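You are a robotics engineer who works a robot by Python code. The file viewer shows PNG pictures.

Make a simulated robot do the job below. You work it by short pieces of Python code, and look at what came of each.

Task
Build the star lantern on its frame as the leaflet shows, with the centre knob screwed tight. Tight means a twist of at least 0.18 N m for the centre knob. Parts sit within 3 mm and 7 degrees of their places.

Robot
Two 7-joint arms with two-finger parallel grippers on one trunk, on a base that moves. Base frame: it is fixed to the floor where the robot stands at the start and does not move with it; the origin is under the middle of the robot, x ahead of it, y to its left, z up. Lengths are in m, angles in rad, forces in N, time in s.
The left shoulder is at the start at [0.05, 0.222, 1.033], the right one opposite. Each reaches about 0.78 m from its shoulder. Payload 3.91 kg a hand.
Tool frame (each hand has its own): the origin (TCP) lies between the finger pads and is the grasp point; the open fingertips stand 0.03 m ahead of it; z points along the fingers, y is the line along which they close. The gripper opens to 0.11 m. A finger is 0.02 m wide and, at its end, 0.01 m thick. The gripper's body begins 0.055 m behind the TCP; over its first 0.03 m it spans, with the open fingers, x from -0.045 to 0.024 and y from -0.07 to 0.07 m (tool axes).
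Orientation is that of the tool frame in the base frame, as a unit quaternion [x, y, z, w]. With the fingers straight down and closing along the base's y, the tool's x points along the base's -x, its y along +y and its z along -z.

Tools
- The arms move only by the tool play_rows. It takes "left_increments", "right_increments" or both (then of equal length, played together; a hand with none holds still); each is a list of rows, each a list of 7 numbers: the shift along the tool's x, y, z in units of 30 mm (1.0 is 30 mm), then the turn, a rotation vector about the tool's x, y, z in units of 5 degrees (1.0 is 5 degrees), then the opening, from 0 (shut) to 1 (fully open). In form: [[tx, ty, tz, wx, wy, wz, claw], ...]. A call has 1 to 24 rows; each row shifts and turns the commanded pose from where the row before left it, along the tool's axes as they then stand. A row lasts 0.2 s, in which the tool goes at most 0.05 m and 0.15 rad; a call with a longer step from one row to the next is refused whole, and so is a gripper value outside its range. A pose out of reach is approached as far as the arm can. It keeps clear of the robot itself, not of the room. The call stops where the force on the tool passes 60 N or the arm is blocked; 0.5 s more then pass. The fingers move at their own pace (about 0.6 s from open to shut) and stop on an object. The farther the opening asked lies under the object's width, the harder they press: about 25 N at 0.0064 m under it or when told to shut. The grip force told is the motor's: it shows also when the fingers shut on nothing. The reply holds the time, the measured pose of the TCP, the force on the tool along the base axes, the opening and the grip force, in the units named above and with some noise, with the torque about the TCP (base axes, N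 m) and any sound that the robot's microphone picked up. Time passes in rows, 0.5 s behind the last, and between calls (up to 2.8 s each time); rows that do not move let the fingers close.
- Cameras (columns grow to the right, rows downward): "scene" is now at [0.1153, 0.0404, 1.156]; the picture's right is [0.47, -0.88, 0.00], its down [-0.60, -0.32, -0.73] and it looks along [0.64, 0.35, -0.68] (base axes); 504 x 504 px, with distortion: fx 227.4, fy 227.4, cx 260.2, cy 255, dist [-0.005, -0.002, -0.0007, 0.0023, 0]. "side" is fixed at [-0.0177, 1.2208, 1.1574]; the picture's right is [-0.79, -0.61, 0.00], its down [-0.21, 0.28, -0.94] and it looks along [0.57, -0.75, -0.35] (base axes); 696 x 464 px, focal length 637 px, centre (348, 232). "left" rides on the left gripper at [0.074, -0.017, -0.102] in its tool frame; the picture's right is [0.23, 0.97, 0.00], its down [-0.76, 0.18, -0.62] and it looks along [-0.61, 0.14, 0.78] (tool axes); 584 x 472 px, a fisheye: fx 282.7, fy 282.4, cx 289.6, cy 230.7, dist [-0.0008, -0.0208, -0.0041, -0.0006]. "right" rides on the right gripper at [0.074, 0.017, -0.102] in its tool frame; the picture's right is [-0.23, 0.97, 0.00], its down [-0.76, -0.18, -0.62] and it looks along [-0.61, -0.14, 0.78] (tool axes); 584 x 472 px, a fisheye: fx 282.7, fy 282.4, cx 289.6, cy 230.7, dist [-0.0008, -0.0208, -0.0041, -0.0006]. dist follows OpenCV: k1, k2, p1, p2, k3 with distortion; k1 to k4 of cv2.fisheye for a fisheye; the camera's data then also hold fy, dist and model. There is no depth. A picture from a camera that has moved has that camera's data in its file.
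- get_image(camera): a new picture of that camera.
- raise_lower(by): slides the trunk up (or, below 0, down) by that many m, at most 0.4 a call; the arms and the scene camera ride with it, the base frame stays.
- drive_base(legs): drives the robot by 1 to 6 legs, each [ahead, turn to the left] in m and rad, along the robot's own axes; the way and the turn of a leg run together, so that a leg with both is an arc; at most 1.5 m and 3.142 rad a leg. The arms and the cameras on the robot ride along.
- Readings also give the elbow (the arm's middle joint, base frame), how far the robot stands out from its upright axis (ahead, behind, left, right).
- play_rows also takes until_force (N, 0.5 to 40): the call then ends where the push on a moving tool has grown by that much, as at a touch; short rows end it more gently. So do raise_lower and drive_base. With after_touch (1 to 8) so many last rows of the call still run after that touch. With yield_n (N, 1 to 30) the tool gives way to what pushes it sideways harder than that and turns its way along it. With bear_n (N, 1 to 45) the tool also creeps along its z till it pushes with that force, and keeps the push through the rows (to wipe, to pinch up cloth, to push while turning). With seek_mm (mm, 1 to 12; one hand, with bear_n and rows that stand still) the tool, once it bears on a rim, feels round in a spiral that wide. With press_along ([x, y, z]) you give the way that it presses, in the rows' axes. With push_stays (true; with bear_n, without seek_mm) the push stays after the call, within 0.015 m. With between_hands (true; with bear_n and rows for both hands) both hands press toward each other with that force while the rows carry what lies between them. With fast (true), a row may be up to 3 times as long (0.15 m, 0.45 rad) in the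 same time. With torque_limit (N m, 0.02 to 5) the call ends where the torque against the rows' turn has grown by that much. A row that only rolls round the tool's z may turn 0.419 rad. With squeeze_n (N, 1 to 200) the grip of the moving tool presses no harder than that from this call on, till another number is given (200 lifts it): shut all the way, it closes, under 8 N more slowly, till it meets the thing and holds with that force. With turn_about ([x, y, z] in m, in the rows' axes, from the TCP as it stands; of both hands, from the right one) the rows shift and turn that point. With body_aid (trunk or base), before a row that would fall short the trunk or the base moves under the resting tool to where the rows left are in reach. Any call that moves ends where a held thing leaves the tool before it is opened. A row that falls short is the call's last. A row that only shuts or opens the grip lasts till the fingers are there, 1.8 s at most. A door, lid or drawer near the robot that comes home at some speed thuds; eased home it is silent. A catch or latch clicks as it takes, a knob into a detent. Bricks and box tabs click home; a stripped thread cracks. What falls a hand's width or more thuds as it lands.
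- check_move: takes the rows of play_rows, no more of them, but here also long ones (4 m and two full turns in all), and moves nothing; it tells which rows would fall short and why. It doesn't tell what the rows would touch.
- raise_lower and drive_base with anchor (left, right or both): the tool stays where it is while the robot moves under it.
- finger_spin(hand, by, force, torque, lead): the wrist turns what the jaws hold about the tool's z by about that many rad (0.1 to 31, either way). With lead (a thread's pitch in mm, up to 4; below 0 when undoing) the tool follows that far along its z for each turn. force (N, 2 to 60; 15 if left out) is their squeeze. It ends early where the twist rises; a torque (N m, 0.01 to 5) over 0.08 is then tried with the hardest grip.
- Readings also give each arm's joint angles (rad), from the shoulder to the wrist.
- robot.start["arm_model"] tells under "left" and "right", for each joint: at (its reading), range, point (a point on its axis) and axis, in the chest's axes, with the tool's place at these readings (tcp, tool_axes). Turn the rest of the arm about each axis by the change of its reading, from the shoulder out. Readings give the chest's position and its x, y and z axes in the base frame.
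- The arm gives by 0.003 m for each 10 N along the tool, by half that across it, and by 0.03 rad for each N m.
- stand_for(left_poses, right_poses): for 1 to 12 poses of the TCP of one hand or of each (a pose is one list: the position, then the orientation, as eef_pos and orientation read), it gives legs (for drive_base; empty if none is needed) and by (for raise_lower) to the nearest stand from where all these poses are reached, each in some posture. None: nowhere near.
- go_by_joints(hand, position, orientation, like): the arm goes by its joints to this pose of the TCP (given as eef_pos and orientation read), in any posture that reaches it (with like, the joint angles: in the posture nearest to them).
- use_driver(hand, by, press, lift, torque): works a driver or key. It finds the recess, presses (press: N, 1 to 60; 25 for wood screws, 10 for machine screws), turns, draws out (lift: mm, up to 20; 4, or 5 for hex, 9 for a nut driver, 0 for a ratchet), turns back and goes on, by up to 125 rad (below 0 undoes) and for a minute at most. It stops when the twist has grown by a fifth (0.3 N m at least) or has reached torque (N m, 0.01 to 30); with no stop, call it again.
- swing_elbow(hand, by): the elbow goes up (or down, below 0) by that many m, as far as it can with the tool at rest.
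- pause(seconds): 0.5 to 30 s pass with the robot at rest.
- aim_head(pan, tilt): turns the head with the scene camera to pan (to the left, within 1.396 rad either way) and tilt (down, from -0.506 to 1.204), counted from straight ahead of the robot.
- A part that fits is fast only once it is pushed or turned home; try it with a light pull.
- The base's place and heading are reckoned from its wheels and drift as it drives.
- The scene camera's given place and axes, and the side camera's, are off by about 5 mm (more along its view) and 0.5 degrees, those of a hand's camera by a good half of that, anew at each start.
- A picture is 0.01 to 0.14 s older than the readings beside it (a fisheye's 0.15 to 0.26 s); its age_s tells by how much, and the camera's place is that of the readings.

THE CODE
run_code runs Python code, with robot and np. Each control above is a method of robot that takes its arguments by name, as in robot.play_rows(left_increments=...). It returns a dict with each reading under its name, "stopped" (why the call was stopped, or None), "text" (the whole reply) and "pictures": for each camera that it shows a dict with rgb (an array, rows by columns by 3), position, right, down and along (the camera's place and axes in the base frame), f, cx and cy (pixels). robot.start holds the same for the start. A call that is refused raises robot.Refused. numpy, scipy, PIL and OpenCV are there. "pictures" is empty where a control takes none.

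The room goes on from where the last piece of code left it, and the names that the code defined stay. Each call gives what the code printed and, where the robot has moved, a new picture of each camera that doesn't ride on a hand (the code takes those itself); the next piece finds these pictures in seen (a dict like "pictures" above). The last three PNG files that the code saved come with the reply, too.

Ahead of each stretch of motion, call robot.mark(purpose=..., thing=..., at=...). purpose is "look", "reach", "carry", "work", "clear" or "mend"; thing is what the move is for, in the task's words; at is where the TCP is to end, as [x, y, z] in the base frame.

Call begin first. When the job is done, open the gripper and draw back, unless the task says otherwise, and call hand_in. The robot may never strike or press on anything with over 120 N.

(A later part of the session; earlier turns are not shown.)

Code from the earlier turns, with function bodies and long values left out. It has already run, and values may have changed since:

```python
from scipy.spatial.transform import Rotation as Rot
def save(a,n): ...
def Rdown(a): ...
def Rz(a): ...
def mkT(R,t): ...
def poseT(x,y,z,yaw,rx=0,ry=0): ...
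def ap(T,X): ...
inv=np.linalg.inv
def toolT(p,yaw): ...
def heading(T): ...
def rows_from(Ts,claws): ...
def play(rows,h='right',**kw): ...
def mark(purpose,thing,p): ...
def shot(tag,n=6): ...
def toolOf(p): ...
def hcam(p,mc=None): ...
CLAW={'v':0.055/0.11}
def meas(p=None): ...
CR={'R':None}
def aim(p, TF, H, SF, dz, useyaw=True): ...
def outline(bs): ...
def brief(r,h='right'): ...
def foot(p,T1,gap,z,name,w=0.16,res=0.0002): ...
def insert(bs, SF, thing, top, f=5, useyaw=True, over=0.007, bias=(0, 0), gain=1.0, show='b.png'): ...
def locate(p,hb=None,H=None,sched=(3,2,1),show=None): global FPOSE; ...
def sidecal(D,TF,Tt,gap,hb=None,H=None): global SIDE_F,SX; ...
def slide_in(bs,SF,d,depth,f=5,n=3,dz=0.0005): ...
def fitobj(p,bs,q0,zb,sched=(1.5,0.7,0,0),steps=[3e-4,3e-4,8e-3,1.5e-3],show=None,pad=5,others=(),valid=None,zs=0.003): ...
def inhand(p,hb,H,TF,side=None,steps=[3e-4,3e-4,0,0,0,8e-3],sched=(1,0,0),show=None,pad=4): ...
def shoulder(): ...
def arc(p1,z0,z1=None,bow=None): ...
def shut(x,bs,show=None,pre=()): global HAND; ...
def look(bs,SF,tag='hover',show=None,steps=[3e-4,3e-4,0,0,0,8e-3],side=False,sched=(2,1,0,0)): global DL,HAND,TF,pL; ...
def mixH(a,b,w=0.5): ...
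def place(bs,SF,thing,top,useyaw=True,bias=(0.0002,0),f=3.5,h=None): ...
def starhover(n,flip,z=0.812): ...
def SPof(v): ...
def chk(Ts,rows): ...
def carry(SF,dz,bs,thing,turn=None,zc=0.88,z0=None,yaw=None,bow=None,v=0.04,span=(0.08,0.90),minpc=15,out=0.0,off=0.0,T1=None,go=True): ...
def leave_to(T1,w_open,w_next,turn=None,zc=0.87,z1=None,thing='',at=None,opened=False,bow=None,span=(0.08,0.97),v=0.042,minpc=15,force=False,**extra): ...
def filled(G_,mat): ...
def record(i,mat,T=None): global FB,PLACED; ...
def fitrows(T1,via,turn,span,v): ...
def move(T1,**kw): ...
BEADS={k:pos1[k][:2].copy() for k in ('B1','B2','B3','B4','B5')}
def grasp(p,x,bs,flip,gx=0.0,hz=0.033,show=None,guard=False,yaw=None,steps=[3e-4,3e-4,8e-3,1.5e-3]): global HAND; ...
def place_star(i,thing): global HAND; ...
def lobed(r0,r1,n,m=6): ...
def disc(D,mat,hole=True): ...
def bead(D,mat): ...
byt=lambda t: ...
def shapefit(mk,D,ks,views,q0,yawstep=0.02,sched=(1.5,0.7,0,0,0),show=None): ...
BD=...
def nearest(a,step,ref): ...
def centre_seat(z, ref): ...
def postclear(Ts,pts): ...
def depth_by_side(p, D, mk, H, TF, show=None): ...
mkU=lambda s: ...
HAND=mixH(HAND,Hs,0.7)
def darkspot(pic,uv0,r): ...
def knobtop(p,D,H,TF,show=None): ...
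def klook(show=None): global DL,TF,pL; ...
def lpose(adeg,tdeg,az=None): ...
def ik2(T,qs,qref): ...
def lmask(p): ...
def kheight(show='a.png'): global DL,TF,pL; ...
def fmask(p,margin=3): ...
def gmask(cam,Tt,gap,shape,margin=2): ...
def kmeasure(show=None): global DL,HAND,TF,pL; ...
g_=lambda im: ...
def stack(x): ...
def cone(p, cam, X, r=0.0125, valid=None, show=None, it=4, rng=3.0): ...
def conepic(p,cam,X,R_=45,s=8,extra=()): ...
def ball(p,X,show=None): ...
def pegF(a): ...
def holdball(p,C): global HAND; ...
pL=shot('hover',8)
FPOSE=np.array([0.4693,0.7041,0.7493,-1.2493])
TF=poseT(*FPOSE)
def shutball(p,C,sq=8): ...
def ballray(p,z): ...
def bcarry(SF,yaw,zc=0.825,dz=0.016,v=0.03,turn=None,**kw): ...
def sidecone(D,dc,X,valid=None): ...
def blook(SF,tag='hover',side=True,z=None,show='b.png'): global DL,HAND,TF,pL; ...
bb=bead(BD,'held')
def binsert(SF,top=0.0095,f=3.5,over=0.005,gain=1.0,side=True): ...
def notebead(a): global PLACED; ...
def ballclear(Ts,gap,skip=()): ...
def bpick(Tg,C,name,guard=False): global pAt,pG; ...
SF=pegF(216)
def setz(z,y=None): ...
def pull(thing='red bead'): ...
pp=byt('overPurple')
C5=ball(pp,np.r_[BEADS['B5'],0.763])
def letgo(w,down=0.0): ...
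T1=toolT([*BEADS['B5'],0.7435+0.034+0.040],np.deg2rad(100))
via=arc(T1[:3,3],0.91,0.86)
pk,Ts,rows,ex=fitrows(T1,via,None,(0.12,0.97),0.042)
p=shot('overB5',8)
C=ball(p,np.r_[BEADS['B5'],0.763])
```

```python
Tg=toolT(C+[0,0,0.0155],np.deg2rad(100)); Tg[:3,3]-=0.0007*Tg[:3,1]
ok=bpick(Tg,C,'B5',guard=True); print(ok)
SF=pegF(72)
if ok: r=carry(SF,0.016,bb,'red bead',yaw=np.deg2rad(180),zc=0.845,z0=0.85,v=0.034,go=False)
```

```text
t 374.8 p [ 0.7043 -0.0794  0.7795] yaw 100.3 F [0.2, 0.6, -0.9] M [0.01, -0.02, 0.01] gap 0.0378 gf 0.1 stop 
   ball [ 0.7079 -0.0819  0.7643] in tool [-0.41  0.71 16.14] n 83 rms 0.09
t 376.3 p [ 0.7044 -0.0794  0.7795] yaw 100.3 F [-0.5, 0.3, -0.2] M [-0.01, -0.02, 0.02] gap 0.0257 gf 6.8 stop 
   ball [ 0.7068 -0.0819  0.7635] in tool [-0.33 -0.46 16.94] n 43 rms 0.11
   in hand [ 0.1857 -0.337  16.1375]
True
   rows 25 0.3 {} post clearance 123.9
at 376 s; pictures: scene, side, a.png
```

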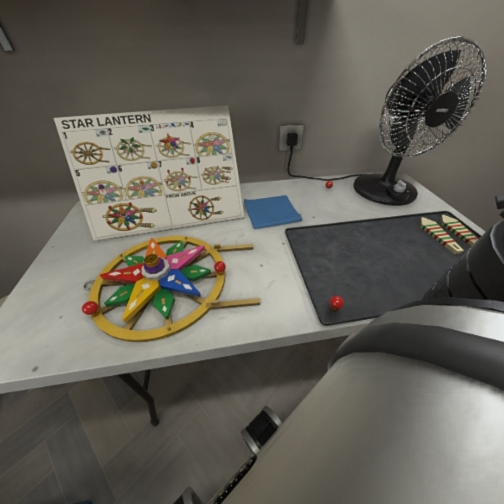

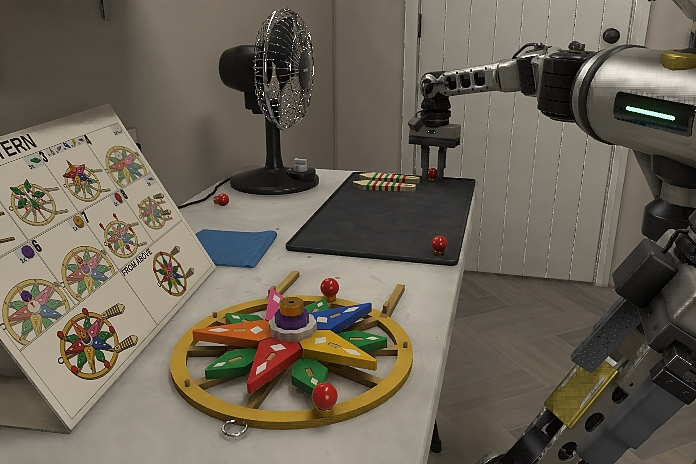

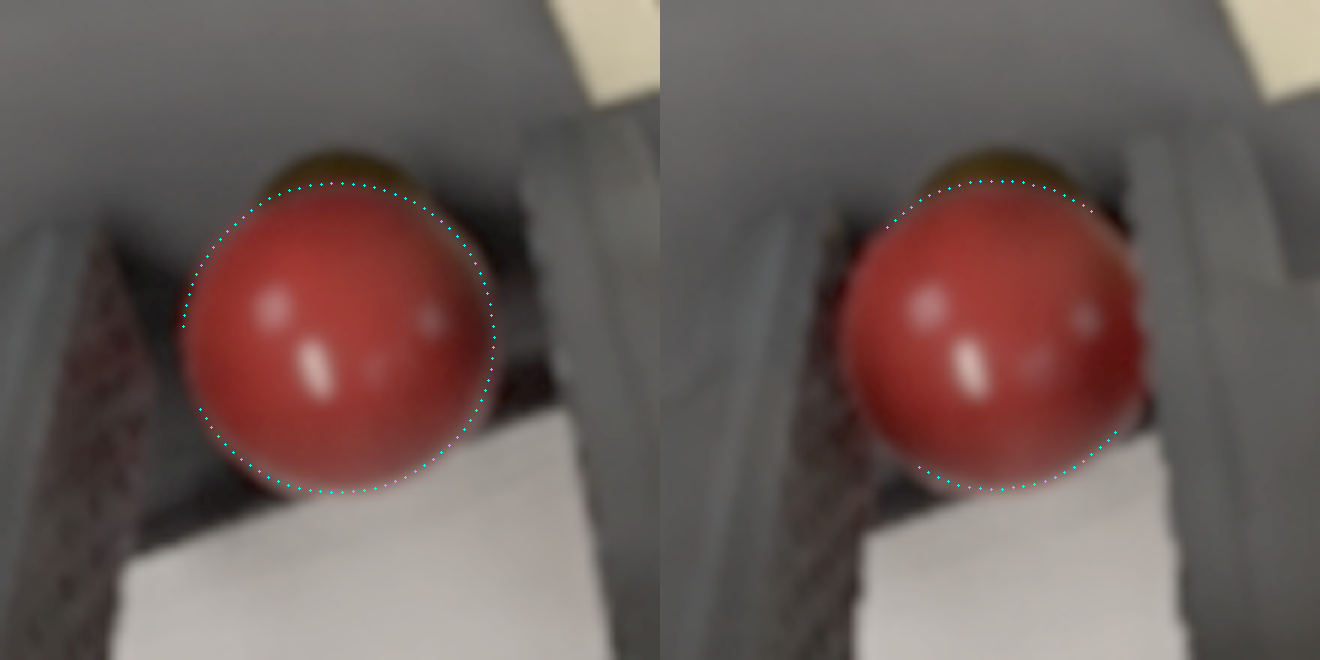

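```python
if bcarry(SF,180,zc=0.845,z0=0.855,v=0.036): blook(SF)
```

```text
rows 24 0.3 {} post clearance 123.9 
t 381.2 p [0.5948 0.7101 0.811 ] yaw -179.7 F [1.5, 0.5, -0.7] M [0.03, -0.01, -0.01] gap 0.0257 gf 7.1 stop 
   q [1.447, 0.464, -1.443, 1.009, -1.702, 1.562, -1.669]
   frame [ 0.468   0.7065  0.7489 -1.2479  0.0014  0.001 ] [13.7] 0
   ball [0.5994 0.7091 0.791 ] in tool [-2.92 -1.12 20.41] n 45 rms 0.09
   ball in hand [-0.19 -0.46 16.14] off seat [-4.87 -7.48 26.87] in tool axes [  8.67   2.57 -26.83]
   side: frame at [ 0.4521  0.7179  0.7535 -1.2254] [26.0]
   with side: ball in hand [ 2.66 -1.58 15.4 ] over seat [ -4.55 -10.75  47.  ] [array([-3.4, -3.4]), array([-1.8, -0.6])] r 9.93 68 0.29
at 381 s; pictures: scene, side, b.png
```

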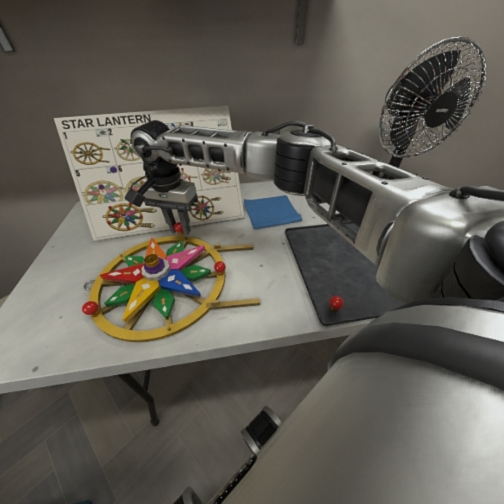

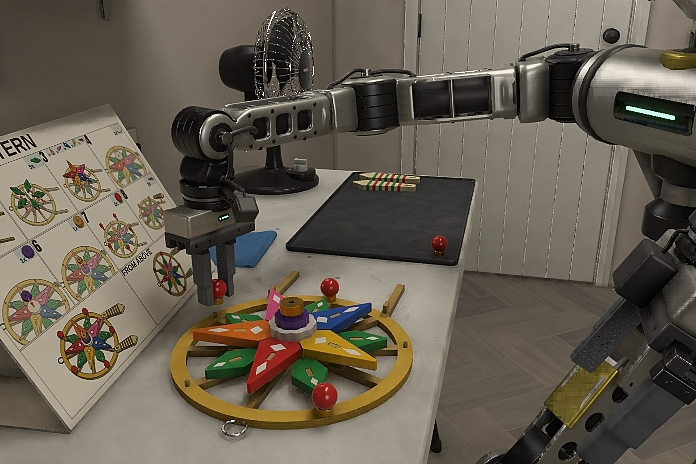

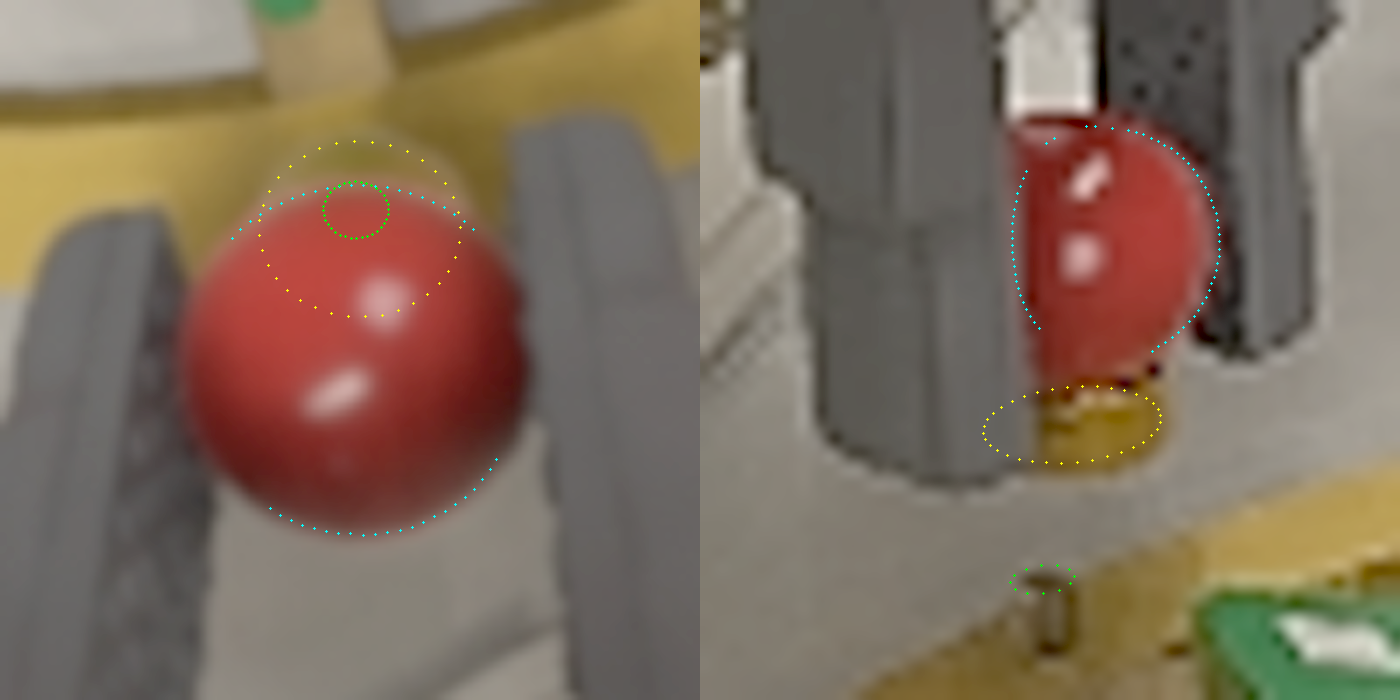

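```python
setz(0.0159,-0.0003)
T1=aim(pL,TF,HAND,SF,0.0115,useyaw=False); r=move(T1,via=[T1[:3,3]+[0,0,0.006]],pk=dict(v=0.006),hold=1)
blook(SF,'low')
```

```text
ball in hand [-0.04 -0.3  15.9 ] off seat [-5.06 -7.57 27.11]
t 382.5 p [0.6067 0.7071 0.7946] yaw -179.7 F [0.1, 0.4, -0.2] M [-0.03, 0.01, -0.02] gap 0.0257 gf 6.6 stop 
   frame [ 0.468   0.7047  0.7485 -1.2484  0.0003  0.0005] [13.4] 0
   ball [0.6094 0.7046 0.7753] in tool [-2.07 -0.78 19.32] n 43 rms 0.08
   ball in hand [ 0.11 -0.25 15.9 ] off seat [ 1.12  1.61 10.83] in tool axes [ -1.86  -0.44 -10.84]
   side: frame at [ 0.4521  0.7179  0.7535 -1.2254] [26.2]
   with side: ball in hand [ 3.04 -1.17 14.64] over seat [ 1.23 -1.67 31.48] [array([-3.1, -3. ]), array([-1.6, -0.5])] r 9.89 69 0.26
at 383 s; pictures: scene, side, b.png
```

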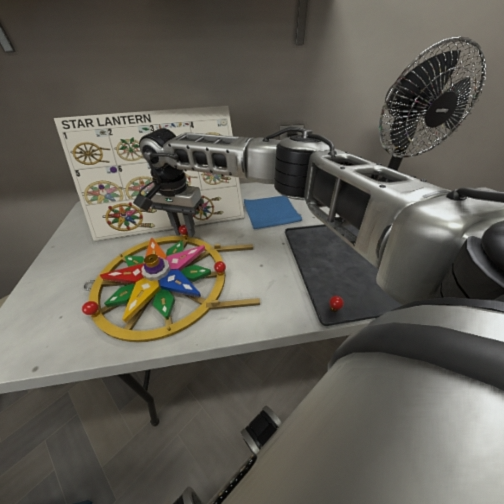

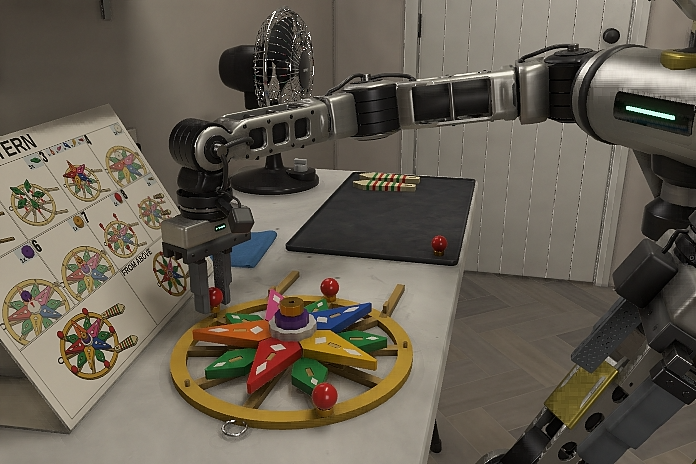

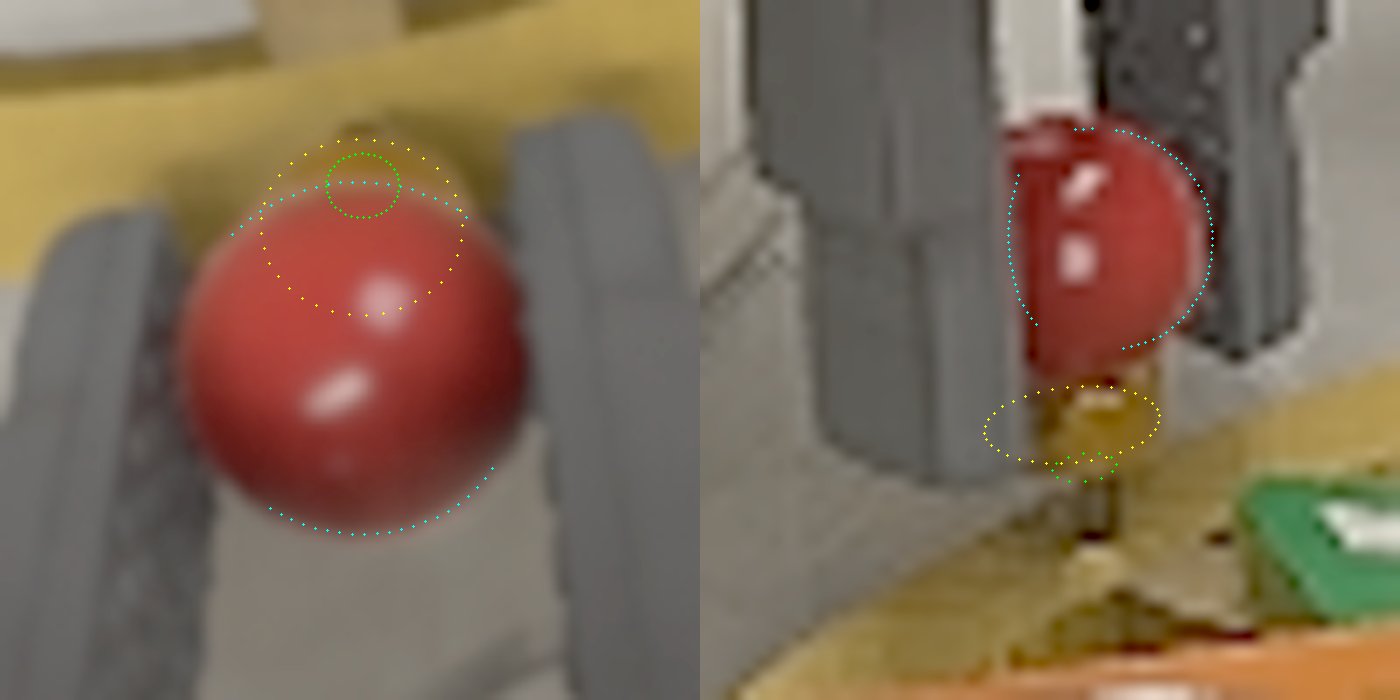

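```python
setz(0.0159,-0.0003); binsert(SF,top=0.009,side=False)
```

```text
ball in hand [ 0.11 -0.3  15.9 ] off seat [ 1.16  1.6  10.83]
t 384.4 p [0.6054 0.7078 0.7836] yaw -179.7 F [0.7, 0.8, 0.6] M [0.03, 0.01, 0.0] gap 0.0257 gf 7.5 stop stopped in row 7 (right hand): the force on the tool changed by as much as was asked; the comma
    ['heard: snap']
   frame [ 0.4688  0.7046  0.7509 -1.2496  0.0002  0.0004] [13.0] 0
   ball [0.6085 0.705  0.7672] in tool [-2.22 -0.95 19.16] n 44 rms 0.1
   ball in hand [-0.13 -0.44 15.9 ] off seat [-0.12  0.26  0.17] in tool axes [-0.21  0.2  -0.17]
at 384 s; pictures: scene, side, b.png
```

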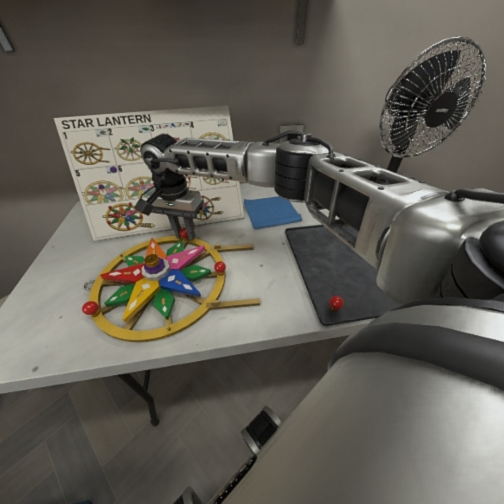

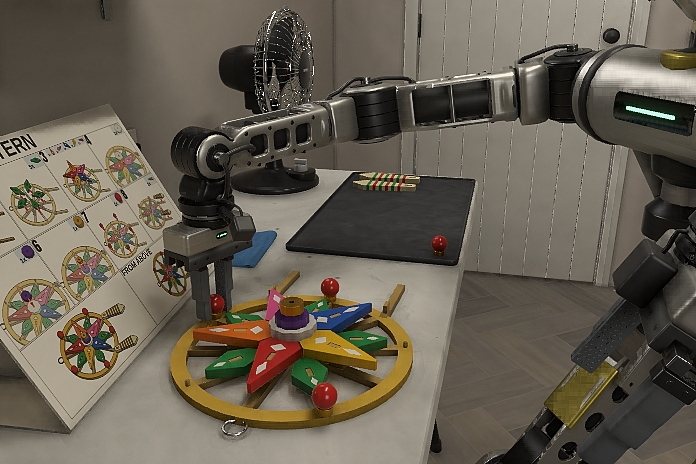

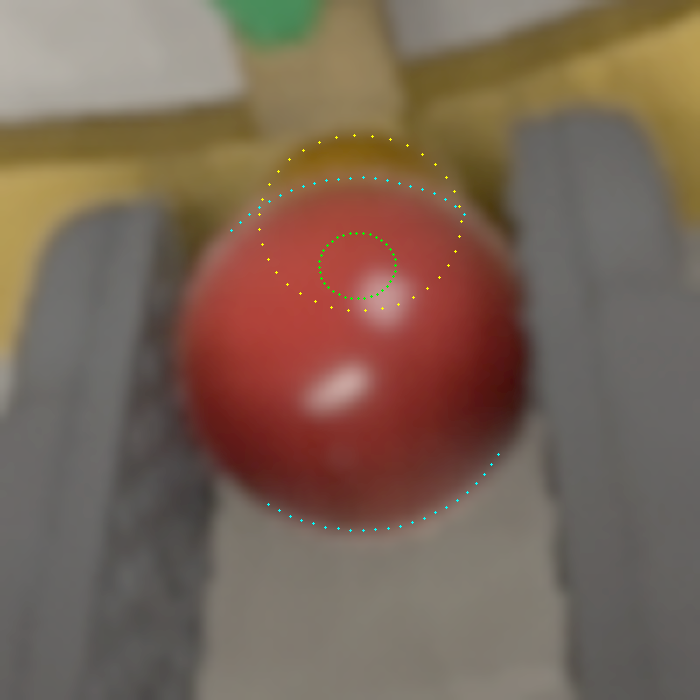

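```python
def pull(thing='red bead',n=3):
    mark('work',thing,meas()[:3,3]+[0,0,0.002]); dv=CR['R'].T@np.array([0,0,0.001])/0.03
    return play([[float(dv[0]),float(dv[1]),float(dv[2]),0,0,0,0.0]]*n+[[0,0,0,0,0,0,0.0]],until_force=1.8)
z_0=meas()[2,3]; r=pull(); notebead(72); print('rose',meas()[2,3]-z_0); pq=shot('pulled',6); TFq=locate(pq,bb,HAND); ball(pq,ap(toolOf(pq)@HAND,[0,0,BD['zc']])); setz.__globals__['pL']=pq; TF=TFq; setz(0.0159)
def Rlean(yaw,tilt): return Rdown(np.deg2rad(yaw))@Rot.from_rotvec([0,np.deg2rad(tilt),0]).as_matrix()
pp=byt('lost'); C1=ball(pp,np.r_[BEADS['B1'],0.763]); C1b=ball(byt('overWhite'),np.r_[BEADS['B1'],0.763])
save(np.hstack([foot(pp,toolT(np.r_[C1[:2],0.78],np.deg2rad(a)),0.039,0.7505,None,w=0.11) for a in (175,194,215)]),'a.png')
CR['R']=Rdown(heading(meas()))
for yaw,tilt in ((194,12),(194,15),(175,15),(215,15)):
    R=Rlean(yaw,tilt); Tg=mkT(R,np.r_[BEADS['B1'],0.763]-0.0165*R[:,2]); T1=mkT(R,Tg[:3,3]+[0,0,0.05]); via=arc(T1[:3,3],0.88,0.87,bow=0.04)
    pk,Ts,rows,ex=fitrows(T1,via,None,(0.12,0.9),0.042); rows2=rows_from([Ts[-1],Tg],[0.3])
    R2=Rlean(72,tilt); T2=mkT(R2,ap(poseT(*FPOSE)@pegF(144),[0,0,BD['zc']])-0.0165*R2[:,2]); T3=mkT(R2,T2[:3,3]+[0,0,0.09]); Tm=mkT(Rlean(140,tilt),[0.55,0.5,0.87])
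    print(yaw,tilt,len(rows),robot.check_move(right_increments=rows[:-2]+rows2+rows_from([Tg,T1,Tm,T3,T2],[0.3]*4))['text'])
```

```text
t 385.5 p [0.6048 0.7069 0.7839] yaw -179.7 F [-0.4, 0.3, -0.3] M [0.03, 0.0, 0.01] gap 0.0257 gf 7.7 stop stopped in row 3 (right hand): the force on the tool changed by as much as was asked; the comma
rose -0.0014341203830215976
   frame [ 0.4698  0.7053  0.7492 -1.2491  0.0024 -0.0001] [13.4] 1
   ball [0.6097 0.7058 0.7654] in tool [-2.53 -1.08 19.62] n 45 rms 0.1
   ball in hand [-0.16 -0.51 15.9 ] off seat [-0.1   0.3   0.13]
   ball [0.4744 0.3166 0.7656] in tool [ -9.33 -94.49  97.61] n 90 rms 0.11
   ball [0.4744 0.3191 0.7669] in tool [  7.59 -74.99  47.75] n 85 rms 0.1
194 12 16 every row is in reach
194 15 16 every row is in reach
175 15 16 every row is in reach
215 15 16 every row is in reach
at 386 s; pictures: scene, side, a.png
```

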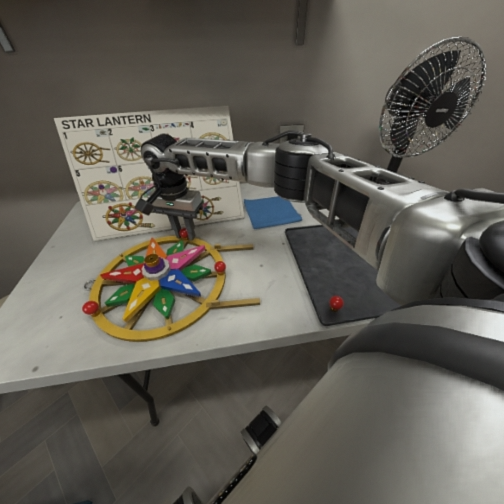

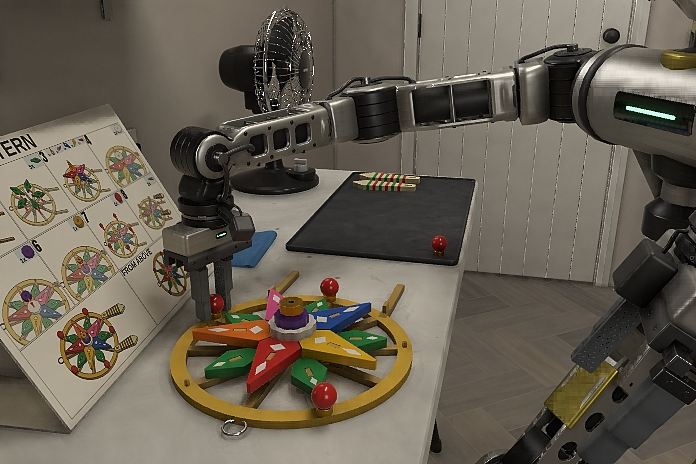

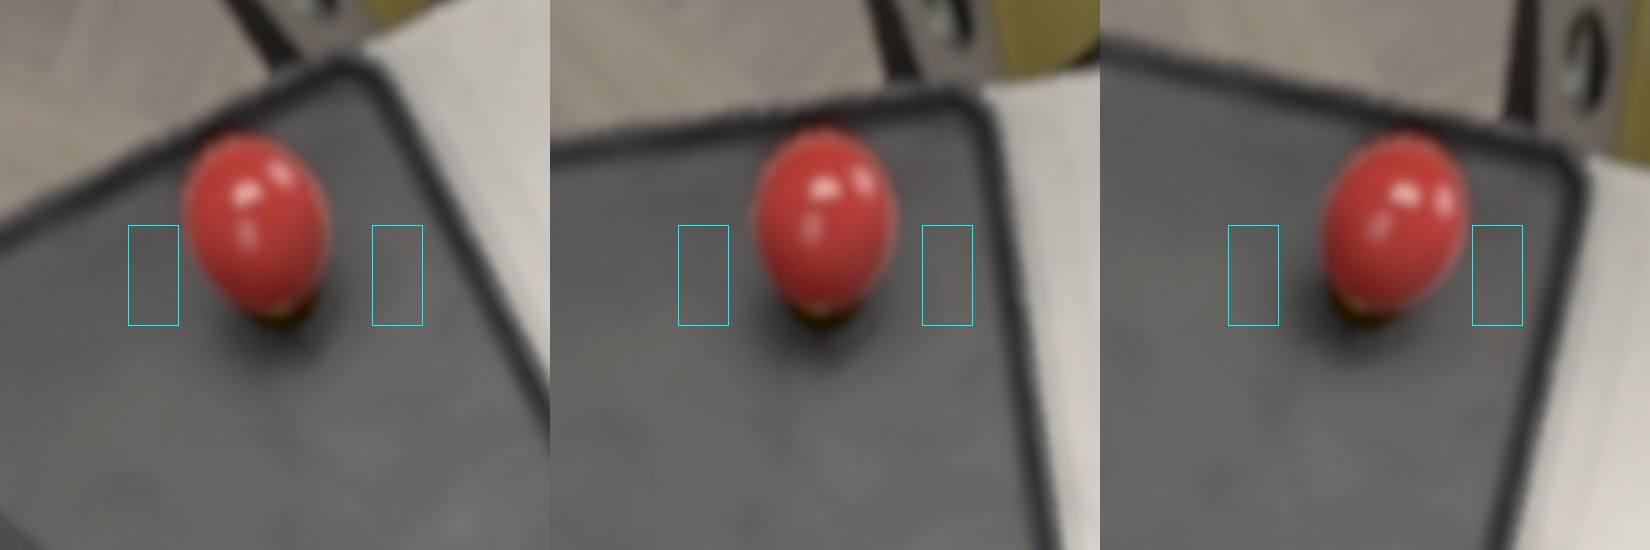

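```python
BEADS['B1']=np.array([0.474,0.3172])
R=Rlean(197,13); Tg=mkT(R,np.r_[BEADS['B1'],0.7635]-0.0165*R[:,2]); T1=mkT(R,Tg[:3,3]+[0,0,0.05]-0.01*Rdown(np.deg2rad(197))[:,0])
via=arc(T1[:3,3],0.885,0.865,bow=0.04); pk,Ts,rows,ex=fitrows(T1,via,None,(0.15,0.9),0.04); print(ballclear(Ts,0.040))
letgo(0.040)
r=leave_to(T1,0.040,0.039,zc=0.885,z1=0.865,thing='red bead',at=Tg[:3,3],span=(0.15,0.9),opened=True,bow=0.04,v=0.04)
p=shot('overB1',8); C=ball(p,np.r_[BEADS['B1'],0.763]); save(foot(p,toolT(np.r_[C[:2],0.7785],np.deg2rad(197)),0.039,0.7495,None,w=0.12),'b.png')
```

```text
{72: np.float64(6.2), 'B1': np.float64(29.4)}
t 386.1 p [0.6048 0.7069 0.784 ] yaw -179.7 F [-0.1, -0.1, -0.1] M [-0.02, -0.03, 0.01] gap 0.0396 gf 0.0 stop 
   rows 16 0.13 {} post clearance 122.6 
t 389.5 p [0.4844 0.3202 0.8257] yaw -163.1 F [0.2, 0.4, -0.1] M [0.01, 0.02, -0.02] gap 0.0396 gf 0.0 stop 
   q [1.295, 1.871, -1.44, 2.44, -1.408, 1.494, -1.941]
   ball [0.4731 0.3179 0.7634] in tool [-3.93  2.79 64.08] n 90 rms 0.08
at 390 s; pictures: scene, side, b.png
```

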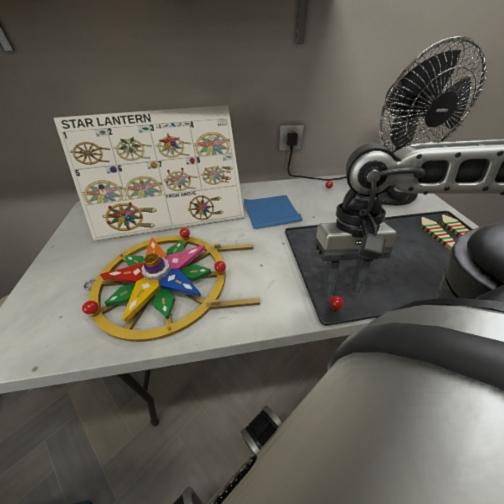

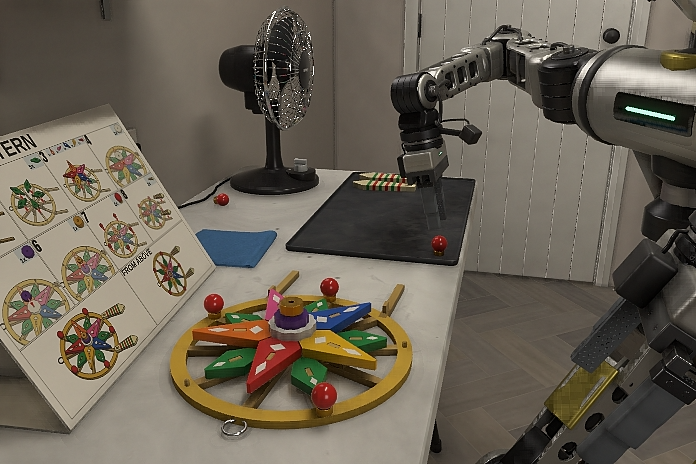

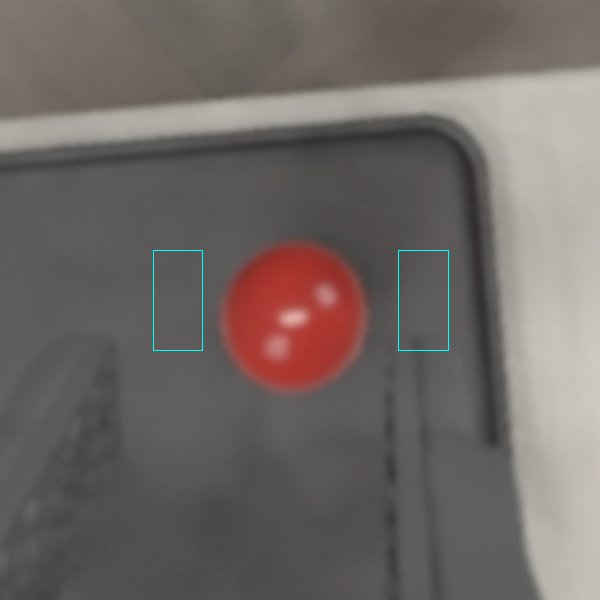

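```python
Tg=mkT(R,C-0.0175*R[:,2]-0.0005*R[:,1])
ok=bpick(Tg,C,'B1',guard=True); print(ok)
SF=pegF(144)
def leanT(SF,yaw,dz):
    Rn=Rz(np.deg2rad(yaw)-heading(mkT(CR['R'],[0,0,0])))@CR['R']; return mkT(Rn,ap(poseT(*FPOSE)@SF,[0,0,dz])-Rn@HAND[:3,3])
if ok: T1=leanT(SF,72,0.016); r=carry(SF,0.016,bb,'red bead',T1=T1,zc=0.885,z0=0.86,v=0.034,go=False,bow=0.06)
```

```text
t 391.8 p [0.4782 0.3229 0.78  ] yaw -163.1 F [0.5, -0.5, 0.7] M [0.01, 0.02, 0.0] gap 0.0396 gf 0.0 stop 
   ball [0.4739 0.3173 0.7625] in tool [ 1.26 -2.14 20.98] n 78 rms 0.09
False
at 392 s; pictures: scene, side, b.png
```

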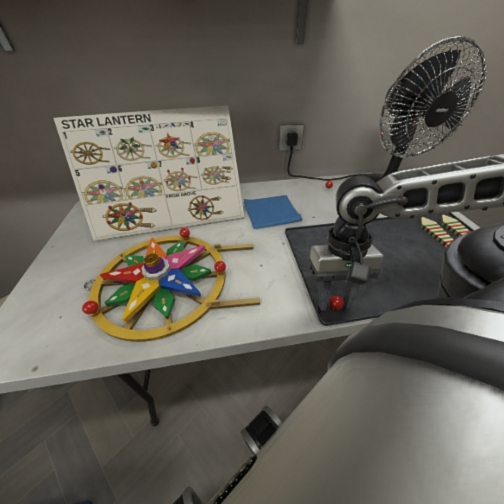

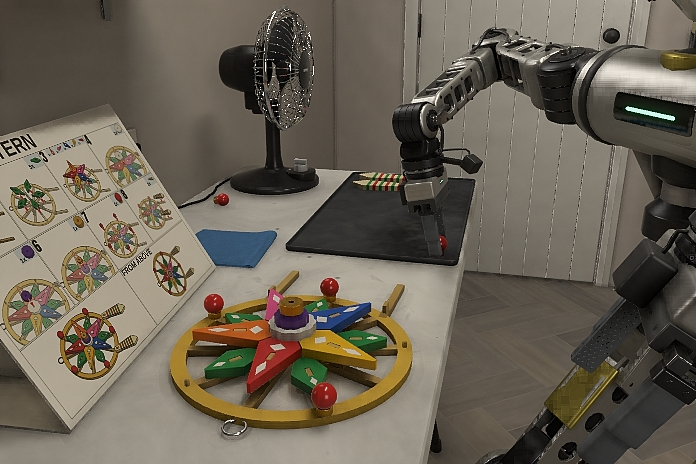

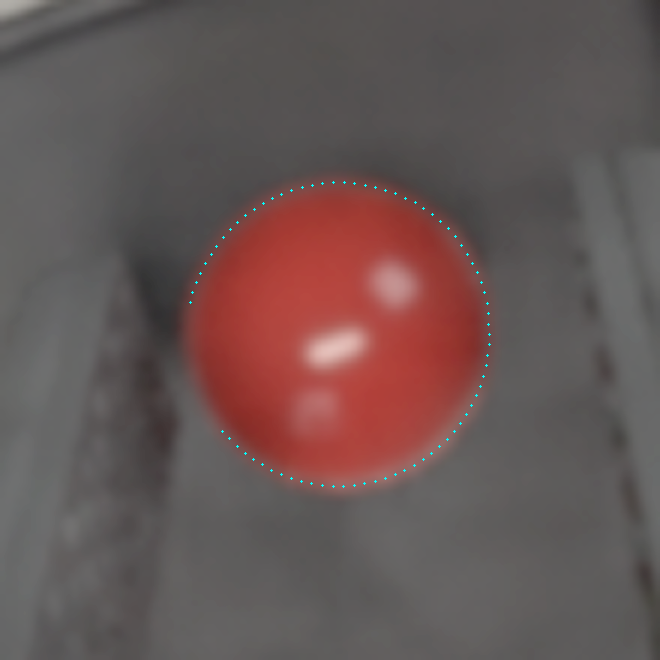

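```python
play([[0.001/0.03,-0.0021/0.03,0.004/0.03,0,0,0,CLAW['v']],[0,0,0,0,0,0,CLAW['v']]],until_force=5)
pAt=shot('atB',8); C=ball(pAt,C); l=ap(inv(toolOf(pAt)),C); i1=conepic(pAt,hcam(pAt),C,R_=55,s=6)
pG=shutball(pAt,C); C=ball(pG,C); Cl=ballray(pG,l[2]); holdball(pG,ap(toolOf(pG),Cl)); print('   in hand',Cl*1000); BEADS.pop('B1',None)
save(np.hstack([i1,conepic(pG,hcam(pG),C,R_=55,s=6)]),'a.png')
T1=leanT(SF,72,0.016); r=carry(SF,0.016,bb,'red bead',T1=T1,zc=0.885,z0=0.86,v=0.034,go=False,bow=0.06)
```

```text
t 392.4 p [0.4762 0.3202 0.7756] yaw -163.1 F [-0.6, -0.7, 0.7] M [0.02, 0.0, 0.02] gap 0.0396 gf 0.0 stop 
   ball [0.4737 0.3175 0.7614] in tool [ 0.3  -0.77 15.84] n 80 rms 0.08
t 393.8 p [0.4761 0.3201 0.7756] yaw -163.1 F [-1.3, 0.3, 0.2] M [0.01, 0.0, -0.02] gap 0.0259 gf 6.6 stop 
   ball [0.4747 0.3181 0.7631] in tool [-0.61 -0.39 13.95] n 44 rms 0.09
   in hand [-1.8462 -0.6862 15.8411]
   rows 24 0.13 {} post clearance 38.2
at 394 s; pictures: scene, side, a.png
```

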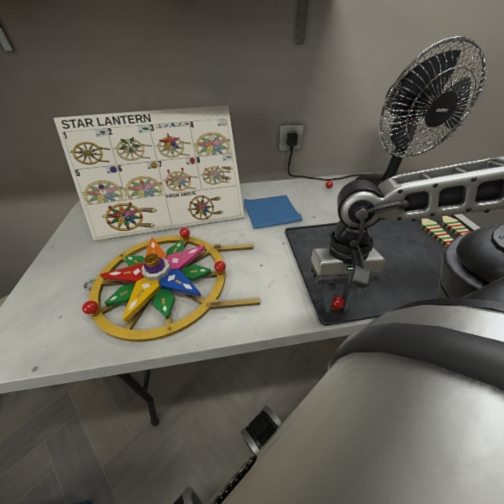

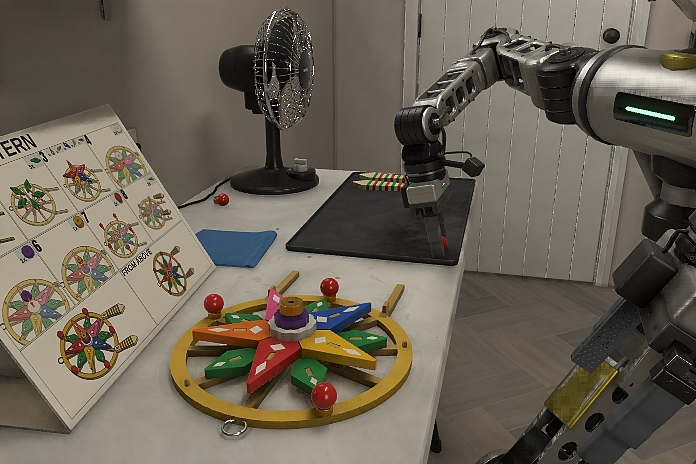

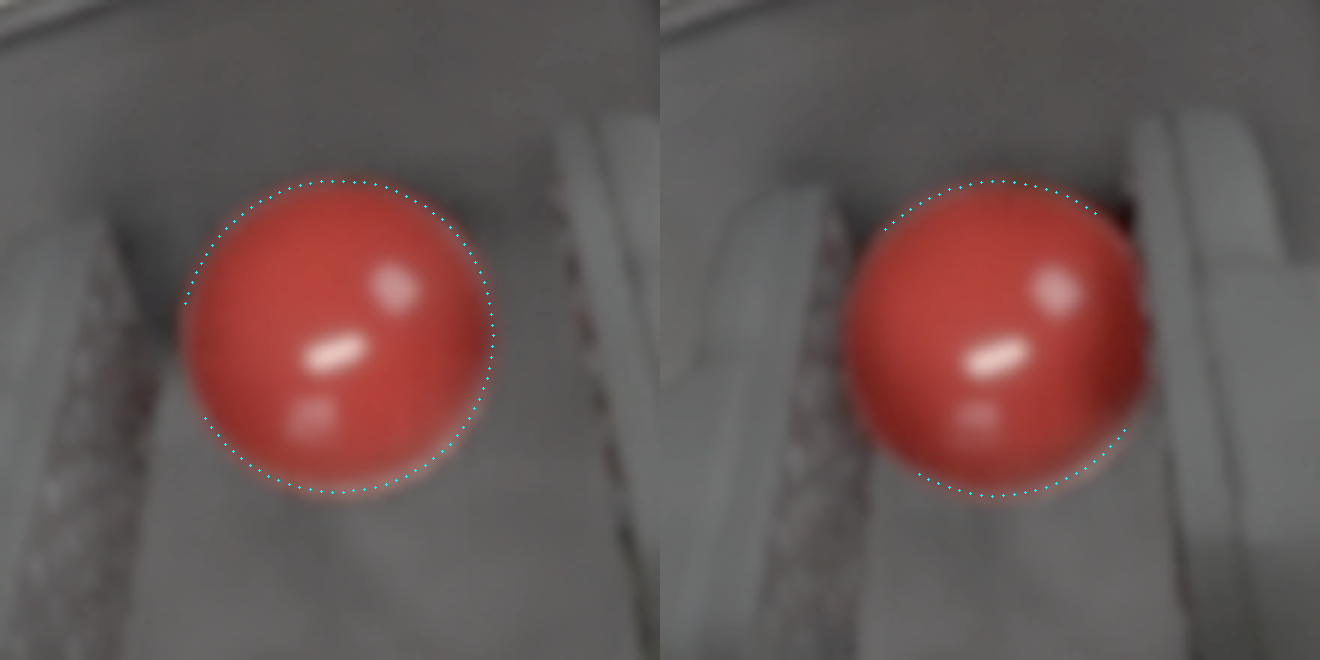

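```python
r=carry(SF,0.016,bb,'red bead',T1=T1,zc=0.885,z0=0.86,v=0.034,bow=0.06)
if r is not None and not r['stopped']: blook(SF)
```

```text
rows 24 0.13 {} post clearance 38.2 
t 398.7 p [0.5111 0.8357 0.807 ] yaw 71.9 F [0.4, 0.8, -0.4] M [-0.02, -0.01, 0.01] gap 0.0259 gf 6.1 stop 
   q [1.456, 0.096, -1.478, 0.723, -1.782, 1.314, 0.321]
   frame [ 0.4671  0.7051  0.7496 -1.2429  0.0005  0.0003] [10.3] 0
   ball [0.5115 0.8353 0.7917] in tool [-2.31 -0.7  16.28] n 46 rms 0.07
   ball in hand [-2.02 -0.63 15.84] off seat [ 1.81  3.44 23.11] in tool axes [  6.05   3.89 -22.31]
   side: frame at [ 0.4528  0.7178  0.7535 -1.2258] [25.5]
   with side: ball in hand [-1.49 -0.51 15.01] over seat [ 1.95  3.65 43.44] [array([0., 0.]), array([-0.,  0.])] r 13.16 37 0.07
at 399 s; pictures: scene, side, b.png
```

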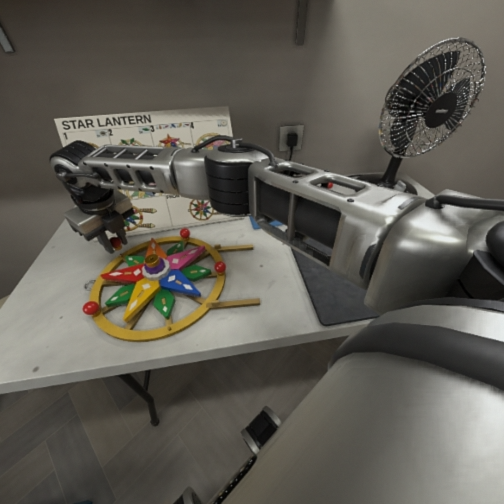

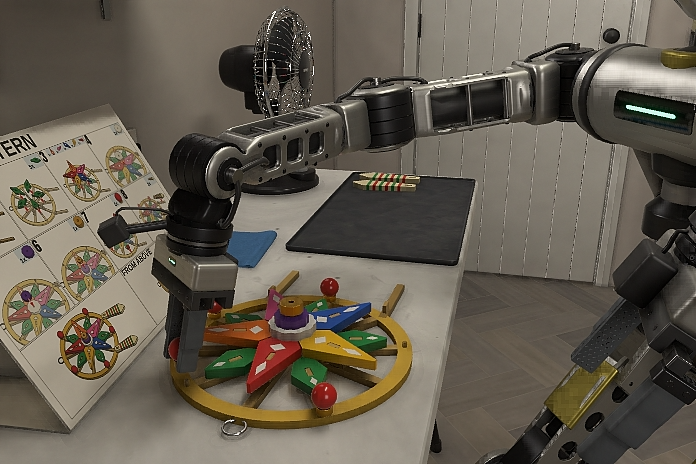

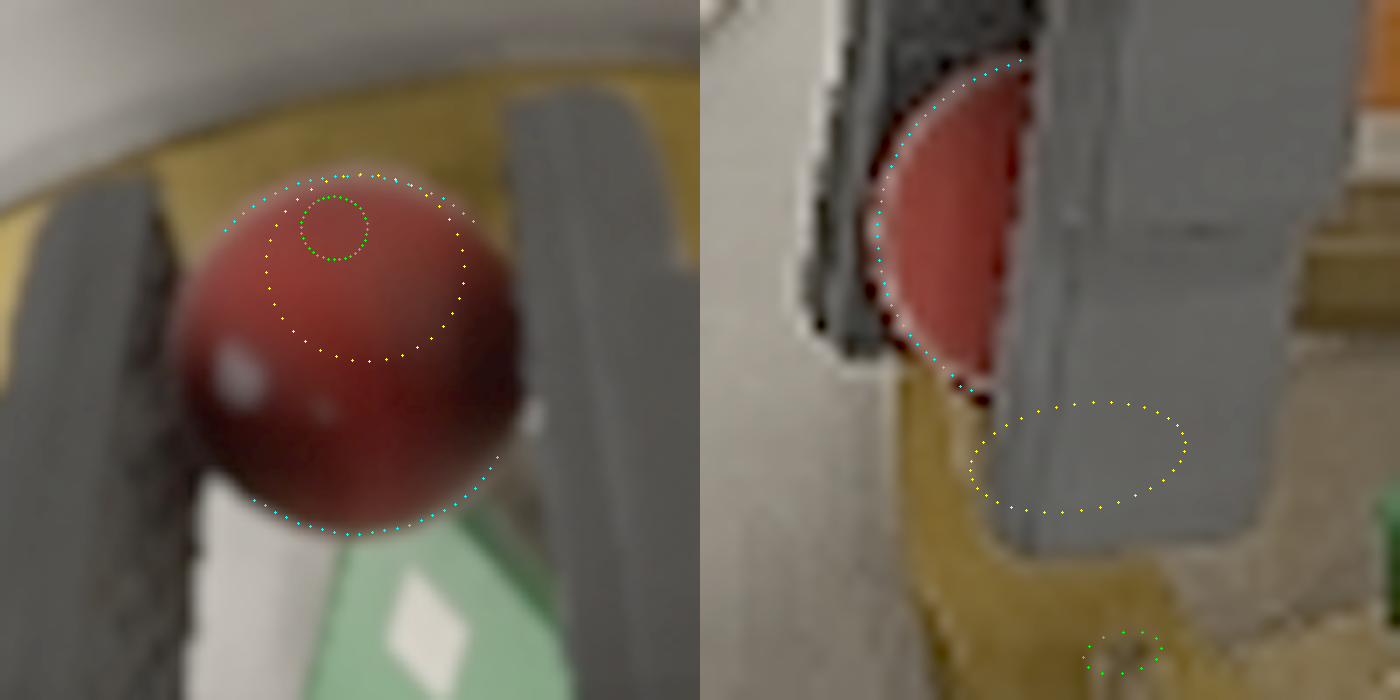

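```python
setz(0.0152,-0.0004)
T1=aim(pL,TF,HAND,SF,0.0115,useyaw=False); r=move(T1,via=[T1[:3,3]+[0,0,0.005]],pk=dict(v=0.006),hold=1)
blook(SF,'low')
```

```text
ball in hand [-1.6 -0.4 15.2] off seat [ 1.75  3.78 23.83]
t 399.8 p [0.5071 0.8357 0.7926] yaw 71.9 F [0.4, -0.7, -0.5] M [0.02, 0.01, 0.04] gap 0.0259 gf 6.4 stop 
   frame [ 0.4685  0.7052  0.7477 -1.2448  0.001   0.0003] [11.2] 1
   ball [0.5081 0.8369 0.7775] in tool [-2.2  -0.67 16.09] n 46 rms 0.12
   ball in hand [-1.62 -0.53 15.2 ] off seat [-1.35 -0.63 11.29] in tool axes [  3.33  -1.29 -10.81]
   side: frame at [ 0.4528  0.7179  0.7535 -1.2255] [25.7]
   with side: ball in hand [-1.98 -0.61 15.5 ] over seat [-0.88 -0.91 30.31] [array([0. , 0.3]), array([-0.1,  0.1])] r 13.42 37 0.05
at 400 s; pictures: scene, side, b.png
```

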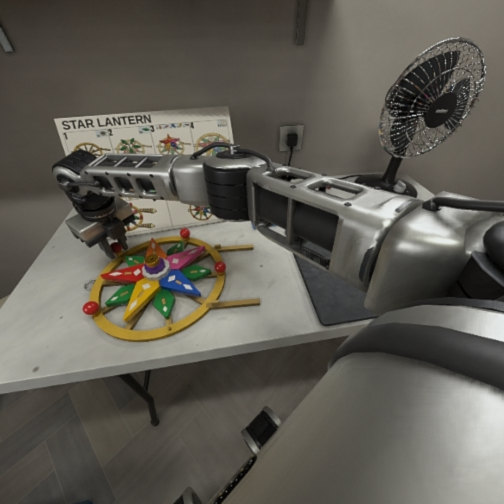

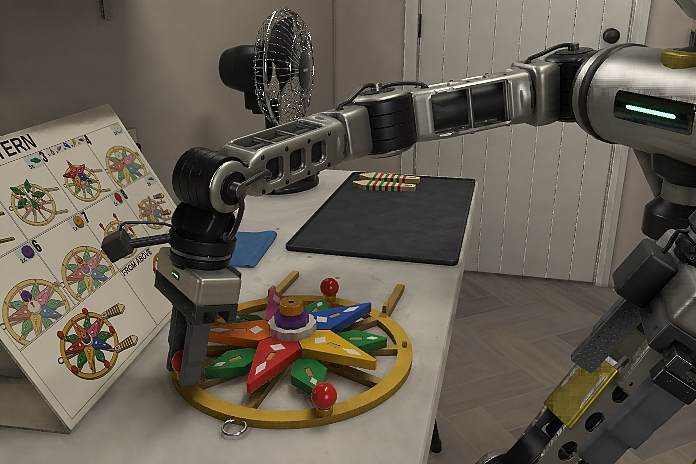

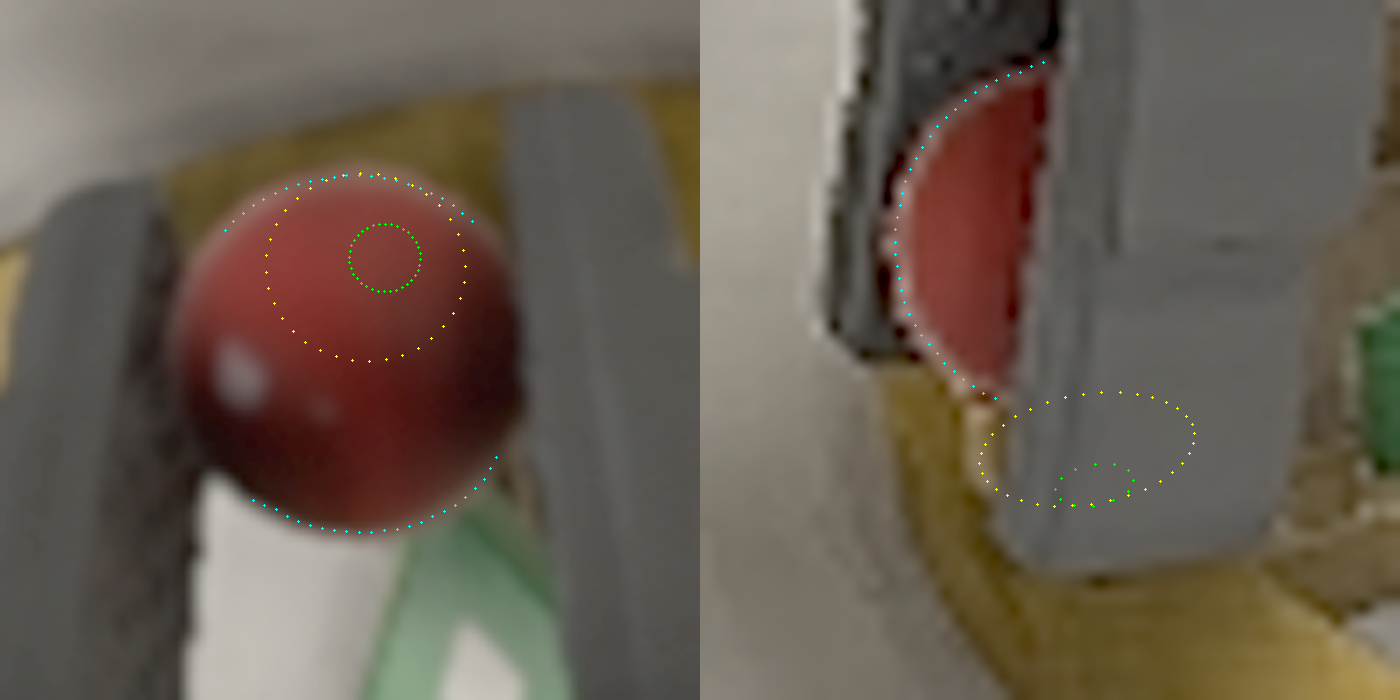

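```python
setz(0.0153,-0.0004); binsert(SF,top=0.009)
```

```text
ball in hand [-1.68 -0.4  15.3 ] off seat [-1.24 -0.55 11.18]
t 401.8 p [0.5078 0.8349 0.7813] yaw 71.9 F [0.1, 0.0, -2.5] M [-0.02, 0.0, -0.01] gap 0.0259 gf 6.9 stop stopped in row 7 (right hand): the force on the tool changed by as much as was asked; the comma
    ['heard: snap']
   frame [ 0.4677  0.7048  0.7491 -1.2428  0.0008  0.0002] [11.8] 1
   ball [0.509  0.8354 0.7668] in tool [-2.   -0.49 15.69] n 45 rms 0.11
   ball in hand [-1.74 -0.43 15.3 ] off seat [ 0.56  0.62 -1.37] in tool axes [-0.39  0.82  1.31]
   side: frame at [ 0.4529  0.7178  0.7535 -1.2267] [25.3]
   with side: ball in hand [-1.99 -0.44 14.76] over seat [ 1.12  0.34 18.5 ] [array([0.1, 1. ]), array([-0.4,  0.3])] r 13.27 37 0.03
at 402 s; pictures: scene, side, b.png
```

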